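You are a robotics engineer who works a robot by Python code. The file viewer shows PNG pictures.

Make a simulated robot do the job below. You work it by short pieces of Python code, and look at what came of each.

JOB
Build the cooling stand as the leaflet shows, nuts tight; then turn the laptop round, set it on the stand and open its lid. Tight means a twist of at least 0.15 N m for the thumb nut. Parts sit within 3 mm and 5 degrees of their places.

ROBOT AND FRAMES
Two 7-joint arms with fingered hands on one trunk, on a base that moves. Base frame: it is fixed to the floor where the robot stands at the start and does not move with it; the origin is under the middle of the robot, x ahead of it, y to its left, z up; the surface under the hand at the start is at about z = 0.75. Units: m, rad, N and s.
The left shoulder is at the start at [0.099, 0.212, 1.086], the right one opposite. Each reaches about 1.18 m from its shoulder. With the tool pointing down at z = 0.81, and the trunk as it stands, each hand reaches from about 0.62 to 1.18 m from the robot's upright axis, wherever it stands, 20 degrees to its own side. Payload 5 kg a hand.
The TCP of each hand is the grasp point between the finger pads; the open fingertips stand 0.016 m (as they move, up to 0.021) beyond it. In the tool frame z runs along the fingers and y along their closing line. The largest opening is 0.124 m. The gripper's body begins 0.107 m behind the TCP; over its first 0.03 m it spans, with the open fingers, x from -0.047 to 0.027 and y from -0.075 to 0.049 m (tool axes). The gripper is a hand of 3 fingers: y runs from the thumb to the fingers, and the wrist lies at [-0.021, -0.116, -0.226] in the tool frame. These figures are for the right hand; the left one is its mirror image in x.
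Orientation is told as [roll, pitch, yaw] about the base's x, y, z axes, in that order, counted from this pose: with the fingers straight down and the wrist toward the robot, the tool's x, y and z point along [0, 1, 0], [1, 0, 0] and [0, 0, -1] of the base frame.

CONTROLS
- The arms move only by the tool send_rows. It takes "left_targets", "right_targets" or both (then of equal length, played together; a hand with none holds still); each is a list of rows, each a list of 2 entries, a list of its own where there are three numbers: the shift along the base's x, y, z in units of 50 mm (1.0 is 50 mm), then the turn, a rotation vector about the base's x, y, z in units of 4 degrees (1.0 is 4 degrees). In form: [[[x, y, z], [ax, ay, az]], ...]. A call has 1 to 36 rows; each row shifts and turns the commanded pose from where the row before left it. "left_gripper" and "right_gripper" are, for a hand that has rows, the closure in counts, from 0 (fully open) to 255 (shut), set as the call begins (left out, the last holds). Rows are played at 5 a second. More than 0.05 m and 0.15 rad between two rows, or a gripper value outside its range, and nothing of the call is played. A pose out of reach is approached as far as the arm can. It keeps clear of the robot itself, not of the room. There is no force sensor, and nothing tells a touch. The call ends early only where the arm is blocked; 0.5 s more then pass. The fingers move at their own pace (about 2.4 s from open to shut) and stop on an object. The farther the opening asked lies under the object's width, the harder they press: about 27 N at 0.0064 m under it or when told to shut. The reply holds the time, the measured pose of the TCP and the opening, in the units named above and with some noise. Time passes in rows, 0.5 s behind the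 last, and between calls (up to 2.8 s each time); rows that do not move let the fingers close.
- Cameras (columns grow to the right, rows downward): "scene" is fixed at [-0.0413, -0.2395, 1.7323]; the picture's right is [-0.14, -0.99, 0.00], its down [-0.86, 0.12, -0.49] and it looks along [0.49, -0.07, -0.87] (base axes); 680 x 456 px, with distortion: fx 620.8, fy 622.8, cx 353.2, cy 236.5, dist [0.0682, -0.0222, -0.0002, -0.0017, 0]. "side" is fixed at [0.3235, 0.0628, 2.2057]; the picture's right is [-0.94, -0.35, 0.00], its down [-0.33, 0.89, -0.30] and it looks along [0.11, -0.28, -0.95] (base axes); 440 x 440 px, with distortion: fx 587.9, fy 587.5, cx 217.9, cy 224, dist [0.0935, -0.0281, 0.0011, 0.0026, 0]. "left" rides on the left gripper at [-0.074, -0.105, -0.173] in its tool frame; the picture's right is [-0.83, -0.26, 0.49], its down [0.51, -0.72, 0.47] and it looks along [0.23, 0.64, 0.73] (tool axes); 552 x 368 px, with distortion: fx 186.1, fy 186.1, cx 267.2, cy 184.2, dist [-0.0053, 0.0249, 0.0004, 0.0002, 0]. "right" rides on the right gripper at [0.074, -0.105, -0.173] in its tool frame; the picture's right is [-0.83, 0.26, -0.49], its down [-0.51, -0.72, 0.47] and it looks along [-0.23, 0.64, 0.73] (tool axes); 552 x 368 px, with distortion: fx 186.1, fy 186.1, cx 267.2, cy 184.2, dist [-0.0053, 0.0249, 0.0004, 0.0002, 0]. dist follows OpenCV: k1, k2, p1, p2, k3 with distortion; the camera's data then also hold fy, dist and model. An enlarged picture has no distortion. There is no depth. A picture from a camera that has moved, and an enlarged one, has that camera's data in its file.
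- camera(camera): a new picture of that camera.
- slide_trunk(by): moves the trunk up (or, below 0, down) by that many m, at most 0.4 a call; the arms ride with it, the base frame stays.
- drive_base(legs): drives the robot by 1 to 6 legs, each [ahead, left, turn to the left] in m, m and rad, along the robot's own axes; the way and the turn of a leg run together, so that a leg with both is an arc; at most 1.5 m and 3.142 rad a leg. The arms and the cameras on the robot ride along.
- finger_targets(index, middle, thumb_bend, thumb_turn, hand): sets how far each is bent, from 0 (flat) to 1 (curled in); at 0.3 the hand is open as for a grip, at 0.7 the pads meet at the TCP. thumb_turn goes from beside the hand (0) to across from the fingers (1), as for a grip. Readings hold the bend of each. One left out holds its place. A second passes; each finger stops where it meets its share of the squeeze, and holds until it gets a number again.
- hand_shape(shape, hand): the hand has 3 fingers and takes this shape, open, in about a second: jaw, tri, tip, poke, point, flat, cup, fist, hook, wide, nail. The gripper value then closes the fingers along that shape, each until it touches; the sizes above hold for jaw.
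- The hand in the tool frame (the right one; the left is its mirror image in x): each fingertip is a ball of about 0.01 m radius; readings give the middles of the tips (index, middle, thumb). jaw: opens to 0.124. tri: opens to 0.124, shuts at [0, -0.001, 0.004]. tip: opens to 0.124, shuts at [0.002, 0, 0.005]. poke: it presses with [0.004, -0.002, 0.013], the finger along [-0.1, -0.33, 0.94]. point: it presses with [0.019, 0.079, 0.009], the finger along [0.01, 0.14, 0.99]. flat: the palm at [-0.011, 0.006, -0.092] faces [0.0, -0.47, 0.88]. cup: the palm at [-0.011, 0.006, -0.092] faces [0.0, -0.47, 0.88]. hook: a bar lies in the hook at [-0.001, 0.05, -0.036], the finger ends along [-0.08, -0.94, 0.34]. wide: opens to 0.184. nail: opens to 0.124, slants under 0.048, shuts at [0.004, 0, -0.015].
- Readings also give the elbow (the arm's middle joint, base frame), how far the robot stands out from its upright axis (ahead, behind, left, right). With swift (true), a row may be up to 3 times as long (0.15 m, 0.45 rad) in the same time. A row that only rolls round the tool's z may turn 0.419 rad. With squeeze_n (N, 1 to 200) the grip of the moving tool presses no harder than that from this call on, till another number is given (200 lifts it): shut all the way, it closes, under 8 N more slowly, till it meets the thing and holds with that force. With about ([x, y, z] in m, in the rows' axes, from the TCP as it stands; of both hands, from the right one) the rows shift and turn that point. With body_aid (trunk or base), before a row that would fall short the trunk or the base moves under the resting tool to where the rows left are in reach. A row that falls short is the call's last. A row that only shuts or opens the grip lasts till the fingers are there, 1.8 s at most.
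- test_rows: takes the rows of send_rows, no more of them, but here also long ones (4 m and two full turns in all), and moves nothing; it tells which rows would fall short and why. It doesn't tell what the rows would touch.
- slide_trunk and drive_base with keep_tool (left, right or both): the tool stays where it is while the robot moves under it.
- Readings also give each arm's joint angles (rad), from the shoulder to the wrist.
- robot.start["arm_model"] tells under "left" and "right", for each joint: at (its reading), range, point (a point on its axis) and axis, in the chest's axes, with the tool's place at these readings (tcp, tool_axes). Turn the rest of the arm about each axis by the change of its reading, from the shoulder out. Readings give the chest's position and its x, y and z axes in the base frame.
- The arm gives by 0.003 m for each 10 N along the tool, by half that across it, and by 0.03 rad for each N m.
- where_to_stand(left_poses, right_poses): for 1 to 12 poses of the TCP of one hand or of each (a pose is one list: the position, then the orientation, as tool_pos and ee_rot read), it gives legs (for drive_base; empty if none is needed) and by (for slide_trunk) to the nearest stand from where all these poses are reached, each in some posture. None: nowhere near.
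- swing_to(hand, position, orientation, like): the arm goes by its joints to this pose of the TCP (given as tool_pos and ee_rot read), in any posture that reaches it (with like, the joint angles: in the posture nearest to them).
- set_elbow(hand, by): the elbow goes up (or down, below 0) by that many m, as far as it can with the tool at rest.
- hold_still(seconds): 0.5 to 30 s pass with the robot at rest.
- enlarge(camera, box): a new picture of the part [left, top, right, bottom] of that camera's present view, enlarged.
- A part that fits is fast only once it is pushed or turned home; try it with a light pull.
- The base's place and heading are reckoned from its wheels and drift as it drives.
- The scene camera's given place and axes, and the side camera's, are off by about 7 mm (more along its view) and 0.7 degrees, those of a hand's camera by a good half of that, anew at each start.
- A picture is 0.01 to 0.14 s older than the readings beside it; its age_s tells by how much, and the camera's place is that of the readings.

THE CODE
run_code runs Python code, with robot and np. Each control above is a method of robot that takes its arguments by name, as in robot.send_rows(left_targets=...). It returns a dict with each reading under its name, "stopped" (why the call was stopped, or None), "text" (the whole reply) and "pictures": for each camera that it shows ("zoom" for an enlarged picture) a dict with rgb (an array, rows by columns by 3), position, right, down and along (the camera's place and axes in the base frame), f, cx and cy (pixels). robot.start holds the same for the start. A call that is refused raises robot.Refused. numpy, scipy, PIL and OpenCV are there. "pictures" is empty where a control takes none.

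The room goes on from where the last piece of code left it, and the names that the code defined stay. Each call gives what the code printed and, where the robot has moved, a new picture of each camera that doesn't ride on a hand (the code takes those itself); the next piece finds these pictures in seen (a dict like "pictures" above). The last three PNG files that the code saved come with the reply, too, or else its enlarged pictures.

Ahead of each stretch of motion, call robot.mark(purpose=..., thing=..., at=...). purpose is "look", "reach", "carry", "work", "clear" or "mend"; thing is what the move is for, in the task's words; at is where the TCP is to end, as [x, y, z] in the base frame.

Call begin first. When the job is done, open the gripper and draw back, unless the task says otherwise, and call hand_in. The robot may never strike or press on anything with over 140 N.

Request:
begin()

```text
The code runs in /workdir/runs/start0.
time_s: 0.0
left_tool_pos: [0.6906, -0.0645, 1.0693]
left_ee_rot: [0.002, -0.002, 0.002]
left_grip_width: 0.1238
left_shape: jaw
left_bend: [0.3, 0.3, 0.3, 0.97]
left_fingertips: [[-0.0089, 0.0715, 0.0035], [0.0158, 0.072, 0.0042], [-0.0003, -0.0725, 0.002]]
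left_joint angles: [2.131, 0.333, -1.018, 1.943, 0.984, -2.011, 1.281]
left_elbow: [0.5631, 0.3384, 1.0694]
right_tool_pos: [0.4088, -0.5995, 1.0474]
right_ee_rot: [0.001, 0.0, 0.001]
right_grip_width: 0.1235
right_shape: jaw
right_bend: [0.3, 0.3, 0.3, 0.97]
right_fingertips: [[0.0093, 0.0705, 0.004], [-0.0163, 0.0721, 0.0046], [0.0005, -0.0717, 0.0026]]
right_joint angles: [0.208, 1.11, 1.33, 2.178, 1.513, -1.869, 0.166]
right_elbow: [0.0322, -0.6578, 0.9149]
trunk travel left (down, up): [-0.275, 0.288]
robot x, y, heading: [-0.0019, -0.0018, -0.003]
stands out: [0.786, 0.297, 0.424, 0.738]
chest position: [0.0822, -0.0004, 1.0989]
chest axes: [[0.8074, 0.0, -0.59], [0.0, 1.0, 0.0], [0.59, 0.0, 0.8074]]
at 0 s; pictures: scene, side
```

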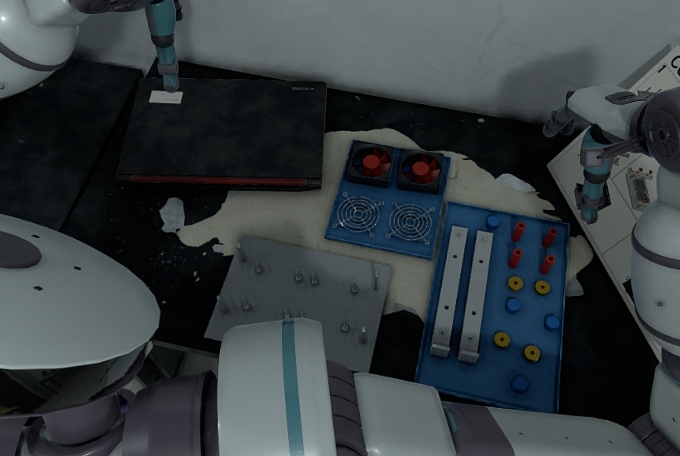

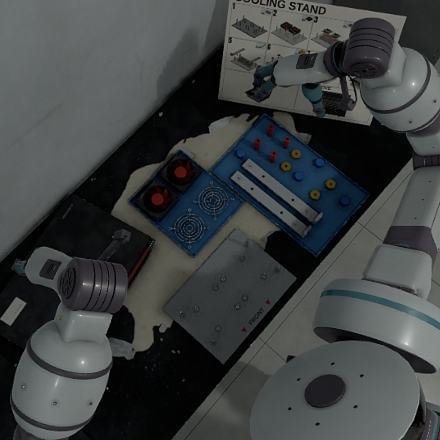

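```python
from PIL import Image
import json
def save(p,name,scale=1):
    im=Image.fromarray(np.asarray(p['rgb']).astype(np.uint8))
    if scale!=1: im=im.resize((int(im.width*scale),int(im.height*scale)),Image.LANCZOS)
    im.save(name)
print(robot.start.keys())
for k,v in robot.start['pictures'].items():
    print(k,{a:(b if a!='rgb' else np.shape(b)) for a,b in v.items()})
r=robot.enlarge(camera='side',box=[210,0,410,140])
print(r['text'])
print({a:(b if a!='rgb' else np.shape(b)) for a,b in r['pictures']['zoom'].items()})
save(r['pictures']['zoom'],'leaf.png')
r=robot.camera(camera='right'); save(r['pictures']['right'],'r.png',2)
print({a:(b if a!='rgb' else np.shape(b)) for a,b in r['pictures']['right'].items()})
r=robot.camera(camera='left'); save(r['pictures']['left'],'l.png',2)
print(robot.start['arm_model'])
```

```text
dict_keys(['stopped', 'text', 'time_s', 'left_tool_pos', 'left_ee_rot', 'left_grip_width', 'left_shape', 'left_bend', 'left_fingertips', 'left_joint angles', 'left_elbow', 'right_tool_pos', 'right_ee_rot', 'right_grip_width', 'right_shape', 'right_bend', 'right_fingertips', 'right_joint angles', 'right_elbow', 'trunk travel left (down, up)', 'robot x, y, heading', 'stands out', 'chest position', 'chest axes', 'pictures', 'arm_model'])
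scene {'position': array([-0.0413, -0.2395,  1.7323]), 'right': array([-0.1402, -0.9901,  0.    ]), 'down': array([-0.8605,  0.1219, -0.4947]), 'along': array([ 0.4898, -0.0694, -0.8691]), 'f': 620.8, 'cx': 353.2, 'cy': 236.5, 'fy': 622.8, 'dist': array([ 0.0682, -0.0222, -0.0002, -0.0017,  0.    ]), 'model': 'radial', 'age_s': 0.056, 'rgb': (456, 680, 3)}
right {'position': array([ 0.3036, -0.5241,  1.2209]), 'right': array([ 0.2619, -0.8305,  0.4917]), 'down': array([-0.7213, -0.507 , -0.472 ]), 'along': array([ 0.6413, -0.231 , -0.7317]), 'f': 186.1, 'cx': 267.2, 'cy': 184.2, 'fy': 186.1, 'dist': array([-0.0053,  0.0249,  0.0004,  0.0002,  0.    ]), 'model': 'radial', 'age_s': 0.038, 'rgb': (368, 552, 3)}
left {'position': array([ 0.5858, -0.1393,  1.2434]), 'right': array([-0.2617, -0.8299, -0.4926]), 'down': array([-0.722 ,  0.5071, -0.4706]), 'along': array([ 0.6404,  0.2326, -0.732 ]), 'f': 186.1, 'cx': 267.2, 'cy': 184.2, 'fy': 186.1, 'dist': array([-0.0053,  0.0249,  0.0004,  0.0002,  0.    ]), 'model': 'radial', 'age_s': 0.032, 'rgb': (368, 552, 3)}
side {'position': array([0.3235, 0.0628, 2.2057]), 'right': array([-0.9367, -0.3501,  0.    ]), 'down': array([-0.3339,  0.8934, -0.3006]), 'along': array([ 0.1052, -0.2816, -0.9538]), 'f': 587.9, 'cx': 217.9, 'cy': 224.0, 'fy': 587.5, 'dist': array([ 0.0935, -0.0281,  0.0011,  0.0026,  0.    ]), 'model': 'radial', 'age_s': 0.116, 'rgb': (440, 440, 3)}
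2.23 times; it has an f, cx and cy of its own
{'position': array([0.3235, 0.0628, 2.2057]), 'right': array([-0.9367, -0.3501,  0.    ]), 'down': array([-0.3339,  0.8934, -0.3006]), 'along': array([ 0.1052, -0.2816, -0.9538]), 'f': 1309.5, 'cx': 17.7, 'cy': 495.5, 'age_s': 0.116, 'rgb': (440, 440, 3)}
{'position': array([ 0.3036, -0.5241,  1.2209]), 'right': array([ 0.2619, -0.8305,  0.4917]), 'down': array([-0.7213, -0.507 , -0.472 ]), 'along': array([ 0.6413, -0.231 , -0.7317]), 'f': 186.1, 'cx': 267.2, 'cy': 184.2, 'fy': 186.1, 'dist': array([-0.0053,  0.0249,  0.0004,  0.0002,  0.    ]), 'model': 'radial', 'age_s': 0.038, 'rgb': (368, 552, 3)}
{'left': {'at': [2.1307, 0.33318, -1.01683, 1.94342, 0.98506, -2.0101, 1.28194], 'range': [[-1.15192, 2.96706], [-0.40143, 2.56563], [-2.56563, 2.56563], [0.03491, 2.51327], [-2.86234, 2.86234], [-2.00713, 2.00713], [-3.00197, 3.00197]], 'point': [[0.02, 0.1279, 0.0], [0.02, 0.2117, 0.0], [0.1349, 0.2586, 0.072], [0.4015, 0.3393, 0.2615], [0.3807, 0.2171, 0.3383], [0.2809, -0.0434, 0.4494], [0.3336, -0.0434, 0.4334]], 'axis': [[0.0, -1.0, 0.0], [-0.5312, 0.0, 0.8473], [-0.8007, -0.327, -0.502], [0.5975, -0.4971, -0.6292], [0.3323, 0.8676, -0.37], [-0.2778, -0.2848, -0.9174], [-0.9571, -0.0001, 0.2898]], 'slides': [False, False, False, False, False, False, False], 'tcp': [0.5075, -0.0647, 0.3356], 'tool_axes': [[-0.0001, 1.0, 0.0001], [0.8074, 0.0, 0.5899], [0.5899, 0.0001, -0.8074]]}, 'right': {'at': [0.20769, 1.10951, 1.33064, 2.17904, 1.5125, -1.8696, 0.16493], 'range': [[-1.15192, 2.96706], [-0.40143, 2.56563], [-2.56563, 2.56563], [0.03491, 2.51327], [-2.86234, 2.86234], [-2.00713, 2.00713], [-3.00197, 3.00197]], 'point': [[0.02, -0.128, 0.0], [0.02, -0.2117, 0.0], [0.0332, -0.3403, -0.0625], [0.0658, -0.6557, -0.1761], [0.0684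, -0.6688, -0.0309], [0.0658, -0.6217, 0.2657], [0.1185, -0.6216, 0.2498]], 'axis': [[0.0, -1.0, 0.0], [-0.9785, 0.0, -0.2063], [0.0918, -0.8955, -0.4356], [-0.9943, -0.1059, 0.0081], [-0.0086, 0.1568, 0.9876], [0.0477, -0.9864, 0.1571], [0.9571, 0.0001, -0.2897]], 'slides': [False, False, False, False, False, False, False], 'tcp': [0.2924, -0.6003, 0.1519], 'tool_axes': [[-0.0001, 1.0, 0.0001], [0.8074, 0.0001, 0.59], [0.59, 0.0001, -0.8074]]}}
at 0 s; pictures: leaf.png, r.png, l.png
```

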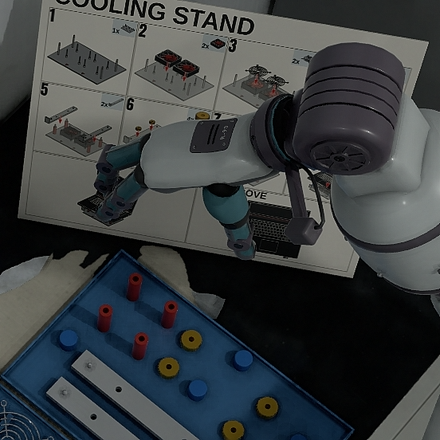

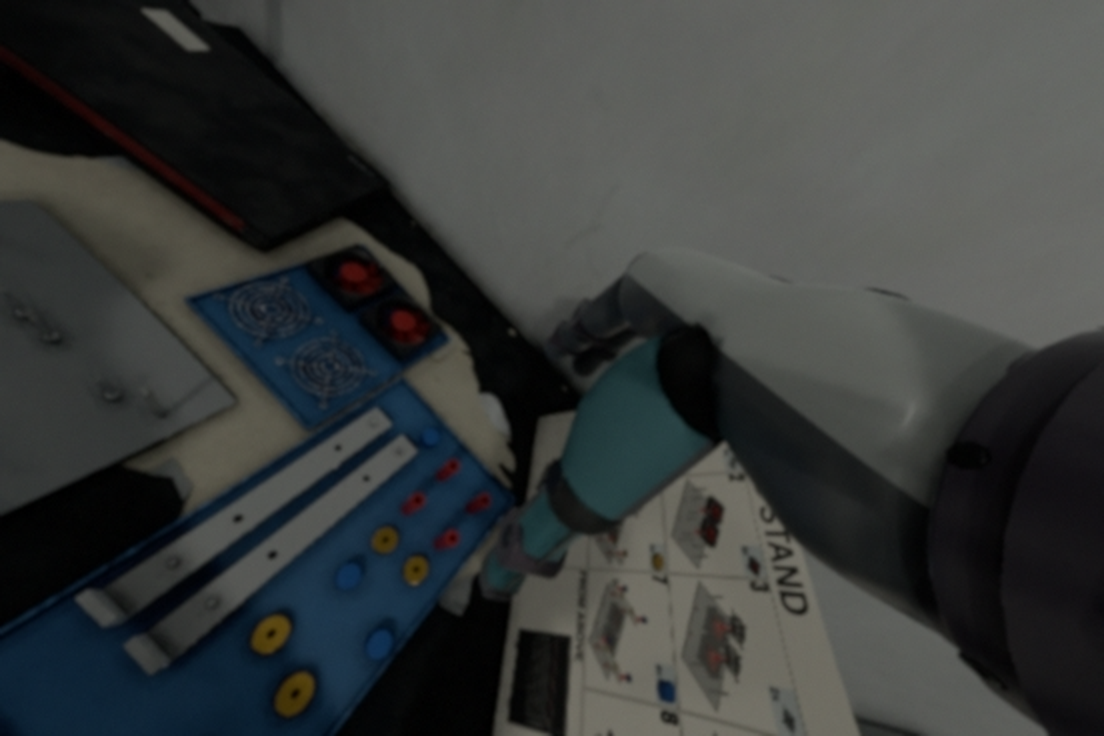

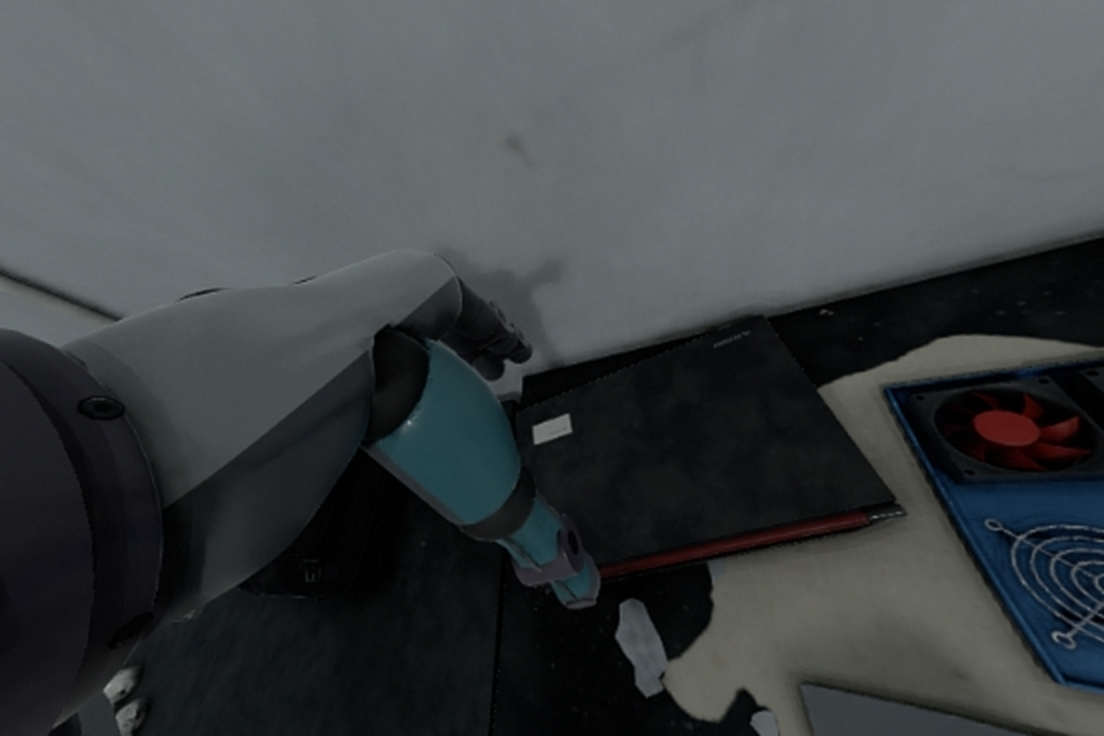

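```python
def gam(im,g=0.6):
    a=np.asarray(im).astype(float)/255
    return (np.clip(a,0,1)**g*255).astype(np.uint8)
def zoom(cam,box,name=None,scale=2,g=0.7):
    r=robot.enlarge(camera=cam,box=list(box))
    p=r['pictures']['zoom']
    if name:
        im=Image.fromarray(gam(p['rgb'],g))
        im=im.resize((int(im.width*scale),int(im.height*scale)),Image.LANCZOS); im.save(name)
    return p
p=zoom('side',[222,0,296,74],'a.png')
p=zoom('side',[280,0,354,74],'b.png')
p=zoom('scene',[190,220,410,380],'c.png',1.6)
```

```text
at 0 s; pictures: a.png, b.png, c.png
```

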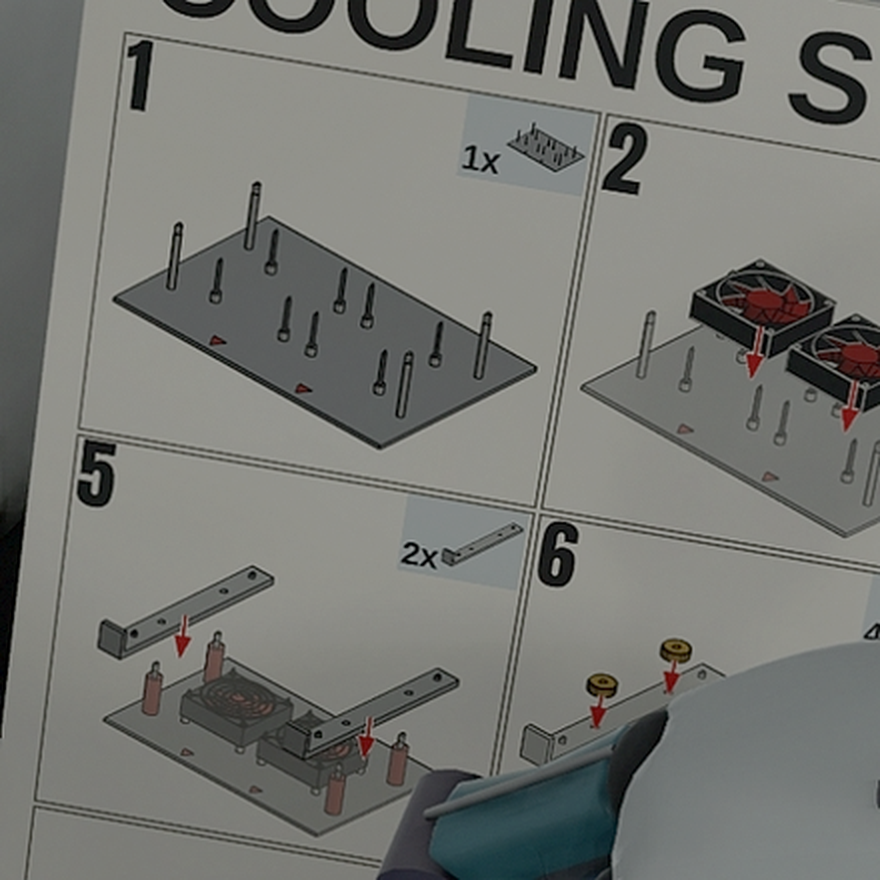

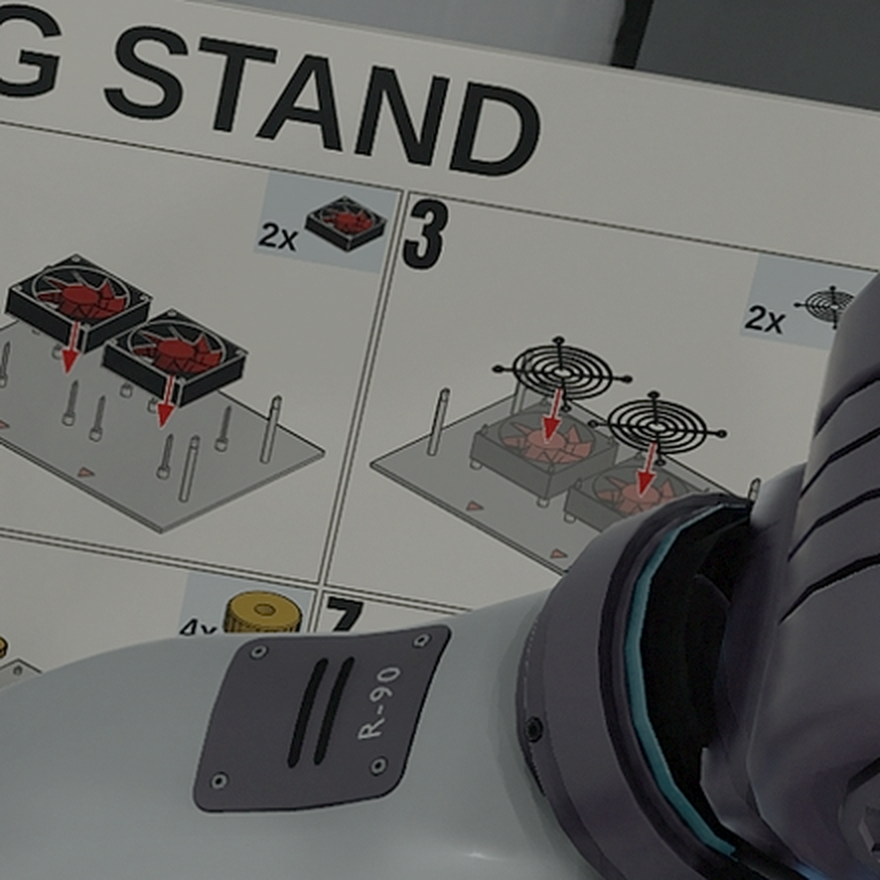

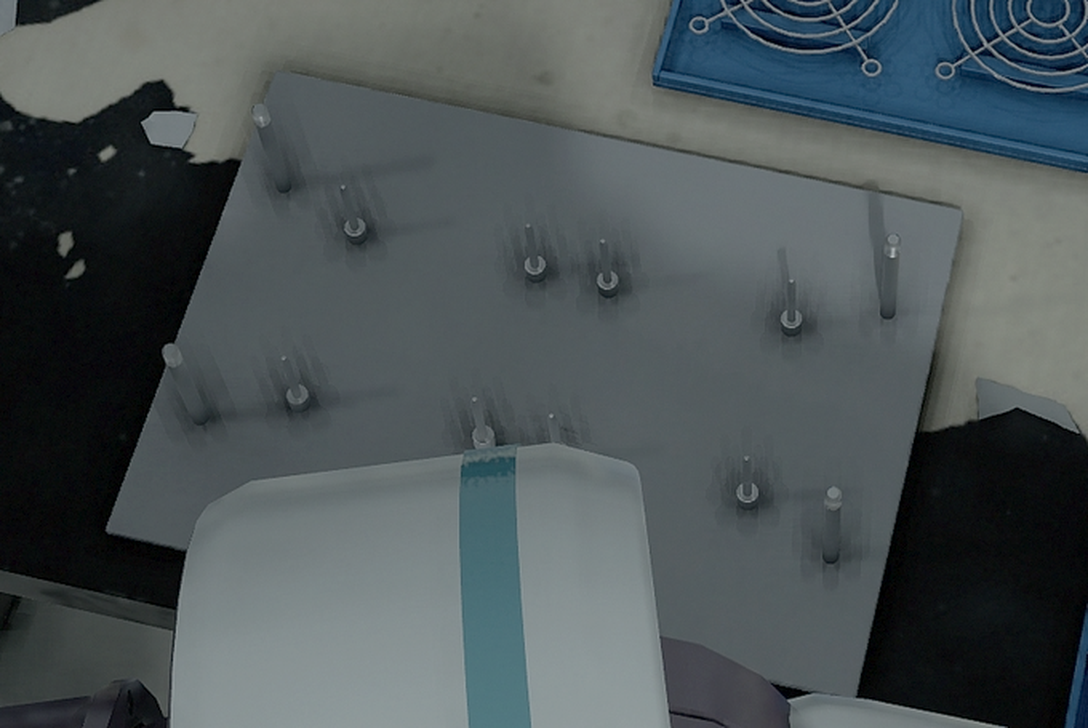

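```python
p=zoom('right',[240,230,440,368],'a.png',2)
p=zoom('side',[220,50,294,124],'b.png')
p=zoom('side',[300,56,400,130],'c.png')
```

```text
at 0 s; pictures: a.png, b.png, c.png
```

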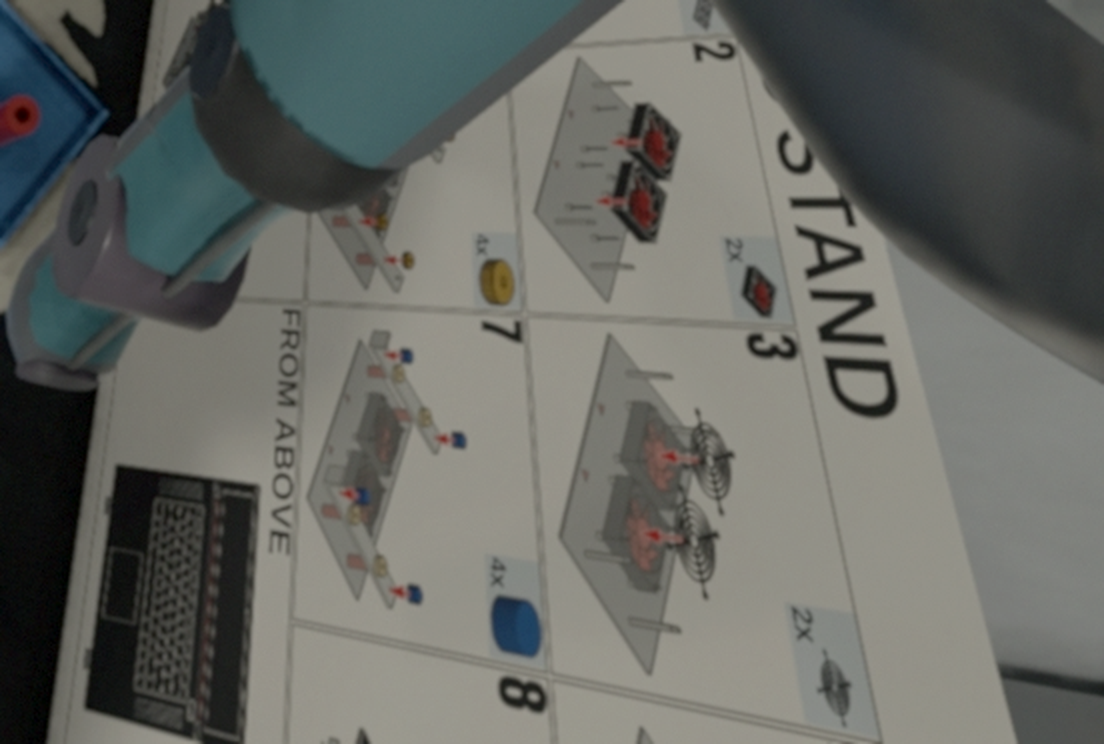

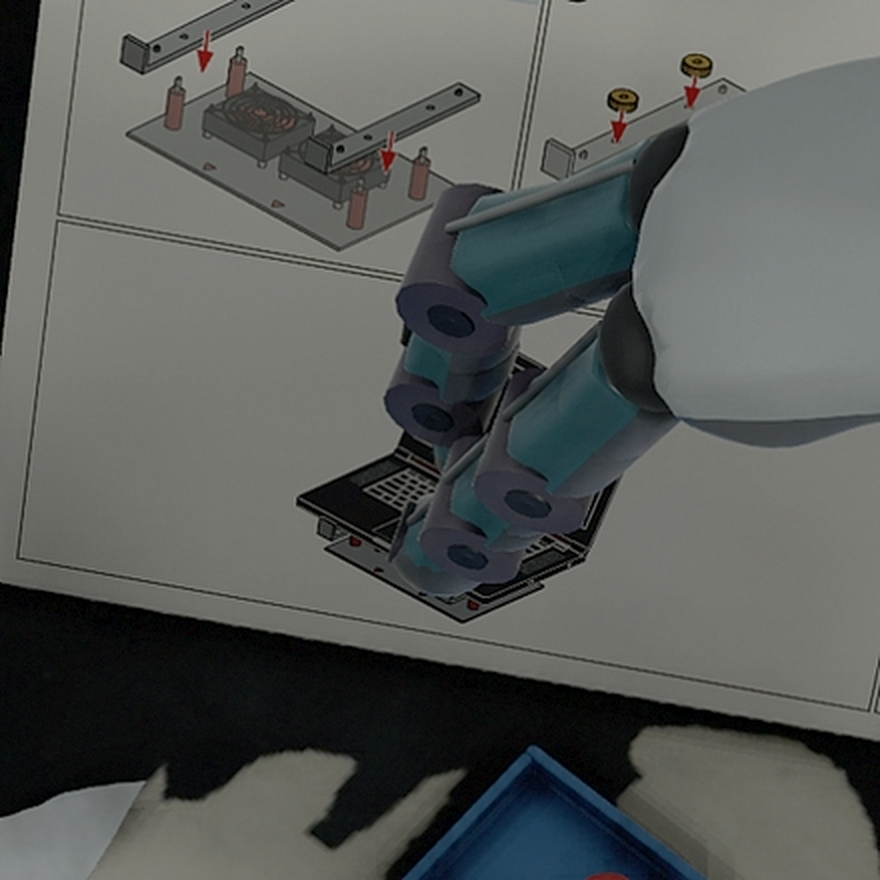

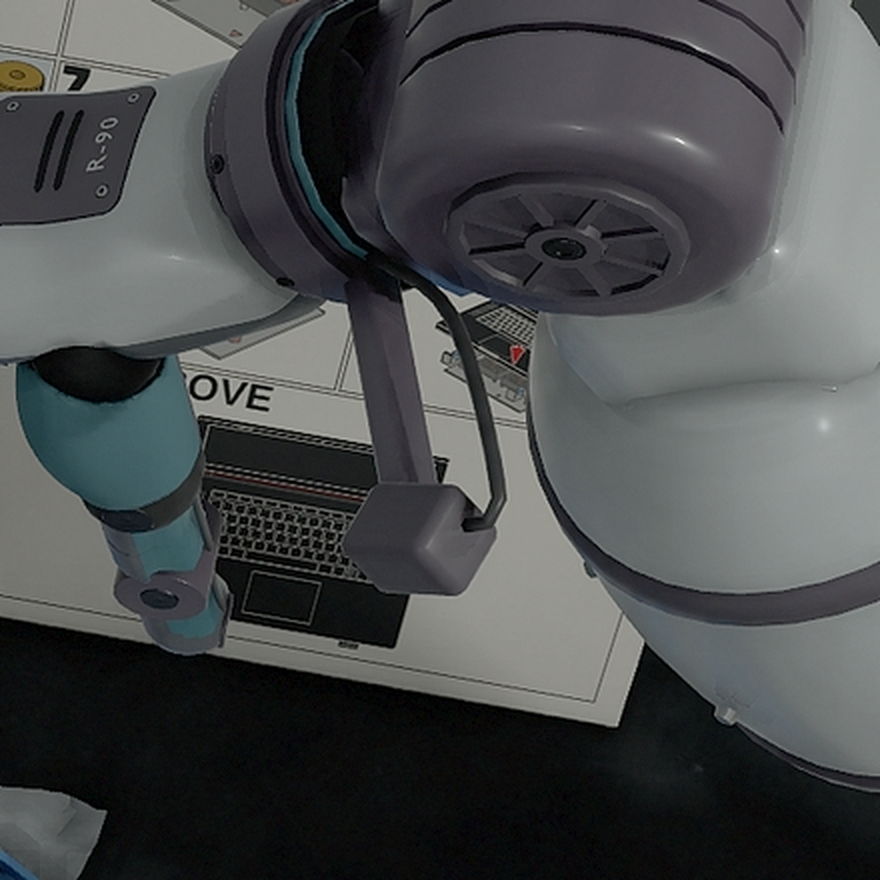

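```python
p=zoom('scene',[315,130,465,265],'a.png',1.8)
p=zoom('scene',[405,195,585,420],'b.png',2)
p=zoom('scene',[105,55,345,215],'c.png',1.8,0.5)
```

```text
at 0 s; pictures: a.png, b.png, c.png
```

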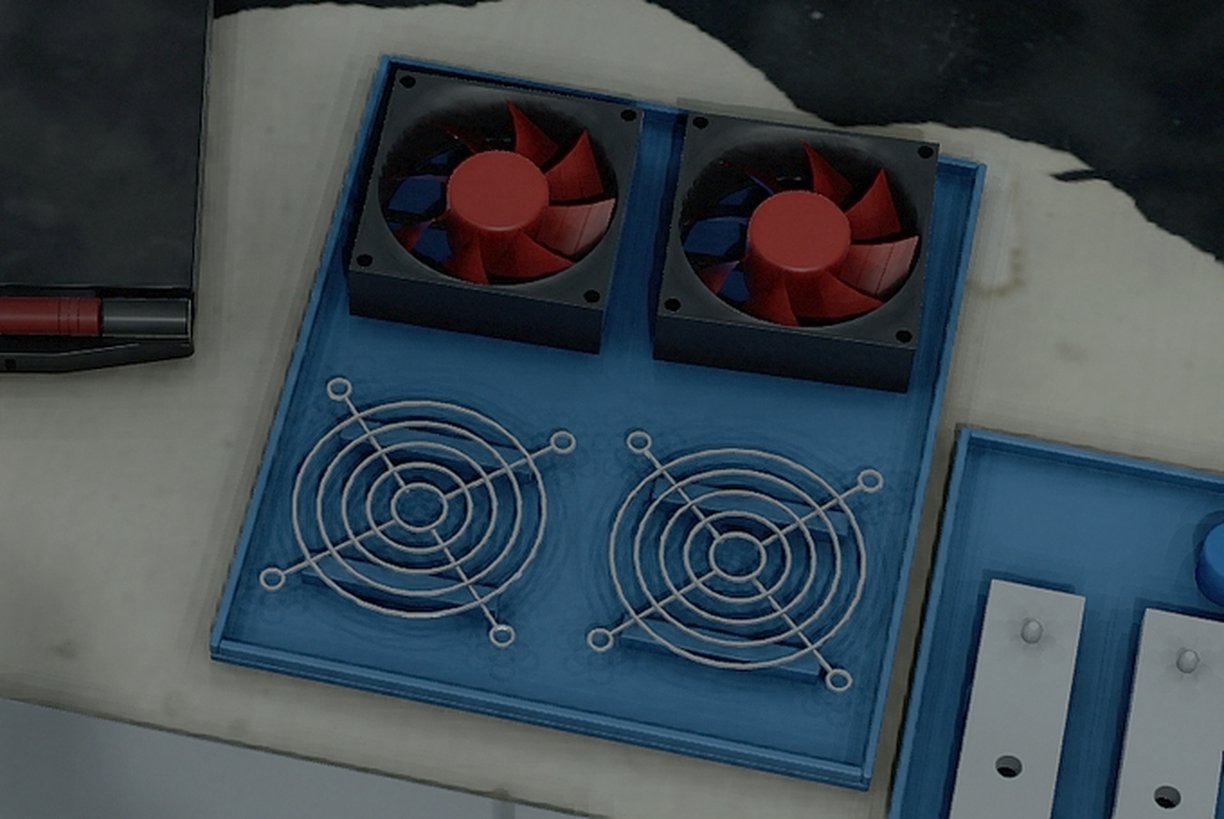

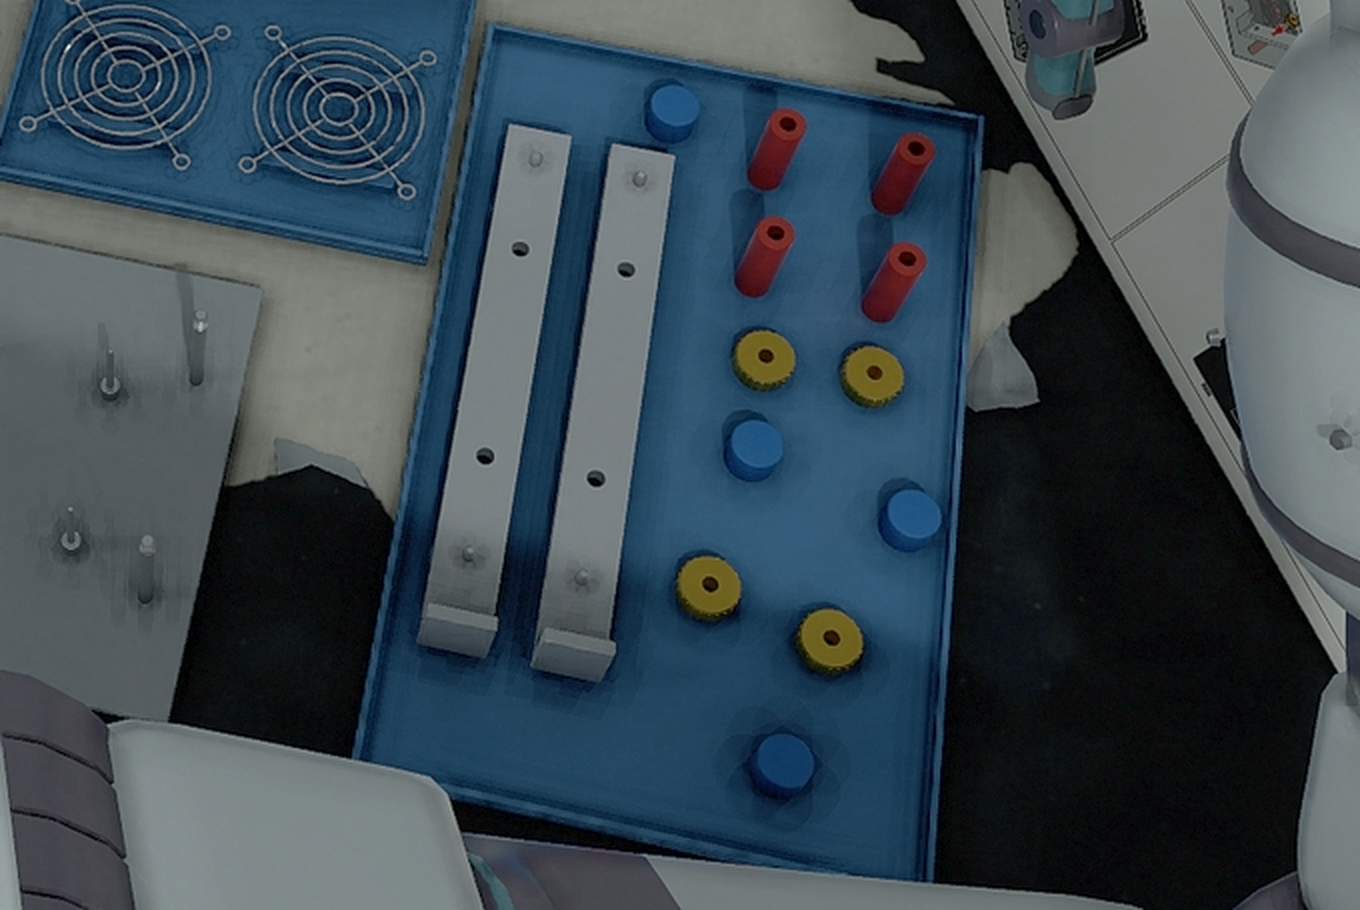

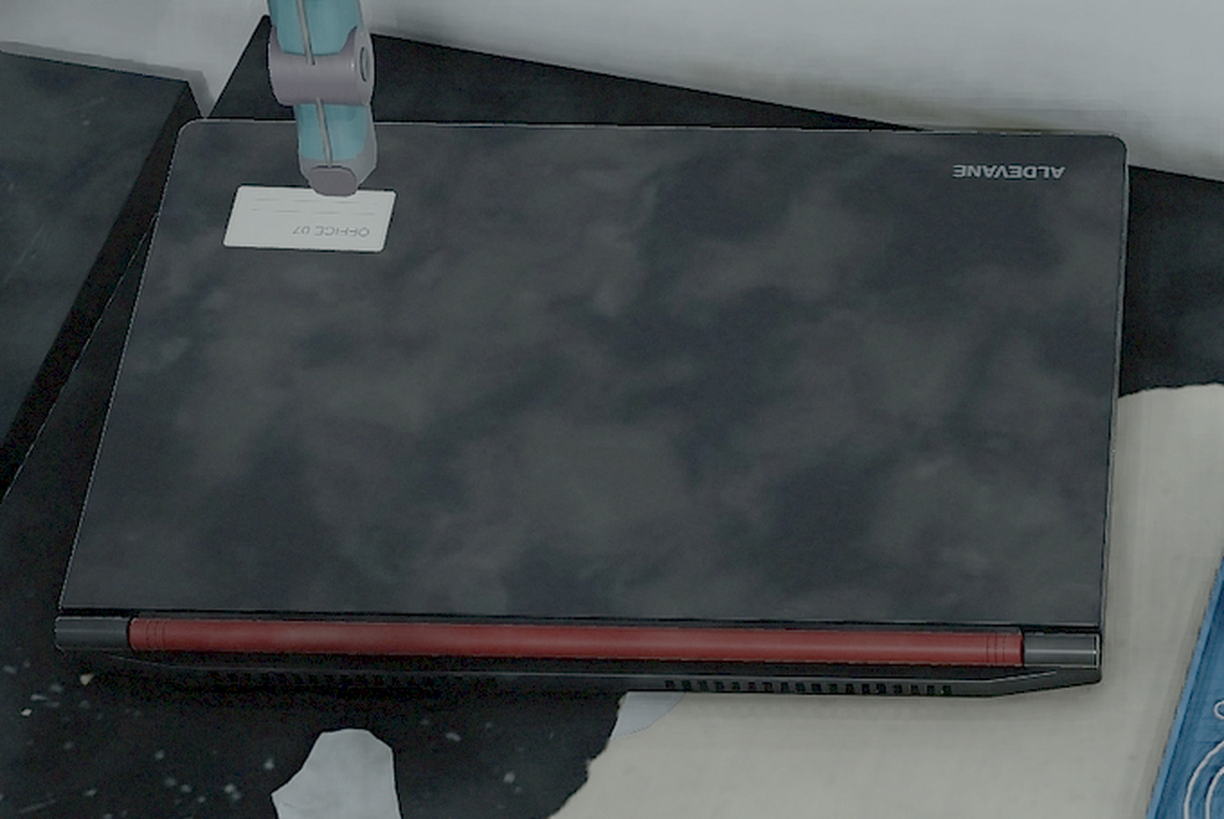

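```python
p=zoom('side',[158,222,302,366],'a.png',2.4)
p=zoom('side',[120,140,250,270],'b.png',2.4)
p=zoom('side',[205,105,375,275],'c.png',2.4)
```

```text
at 0 s; pictures: a.png, b.png, c.png
```

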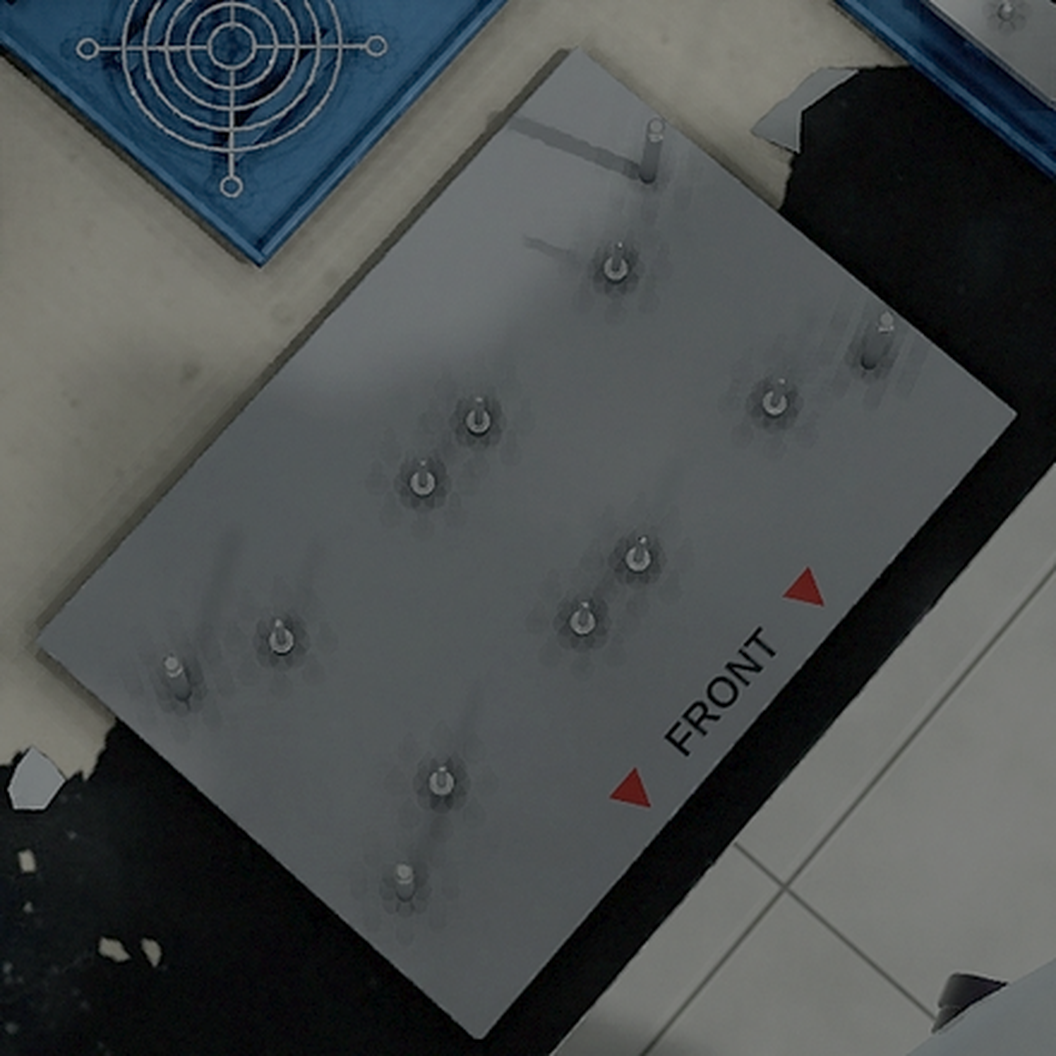

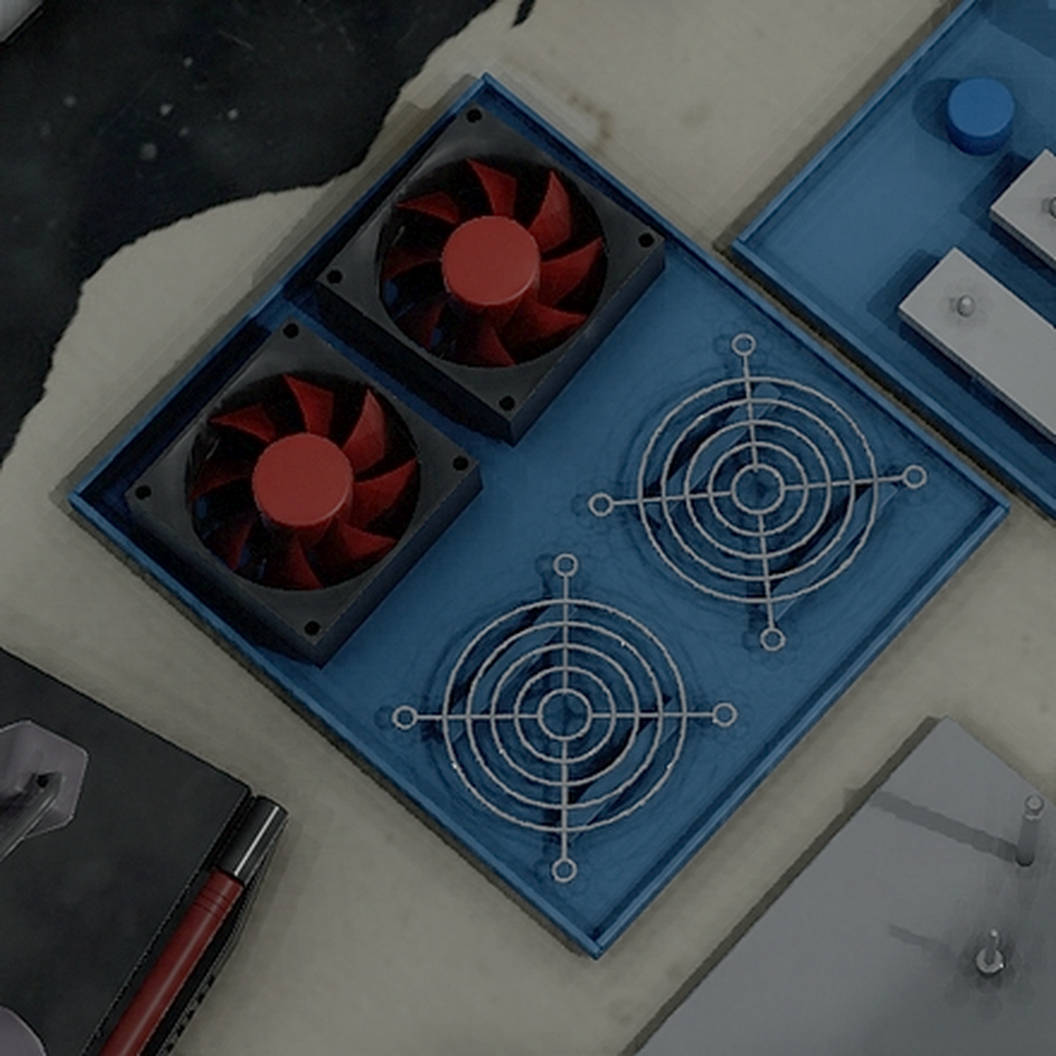

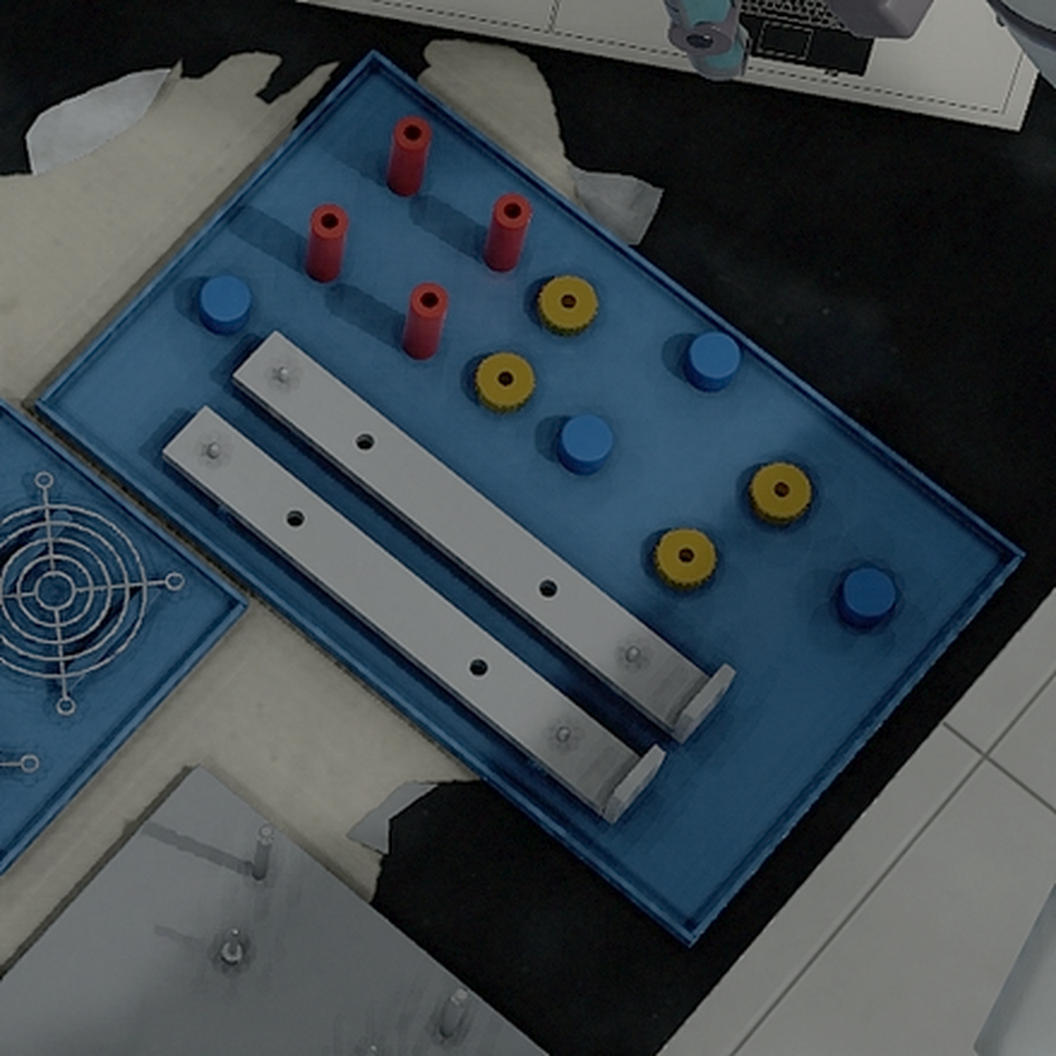

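```python
p=zoom('side',[0,180,200,380],'a.png',2.4,0.5)
p=zoom('left',[240,140,480,330],'b.png',2.2,0.5)
p=zoom('right',[0,0,240,160],'c.png',2.2,0.5)
```

```text
at 0 s; pictures: a.png, b.png, c.png
```

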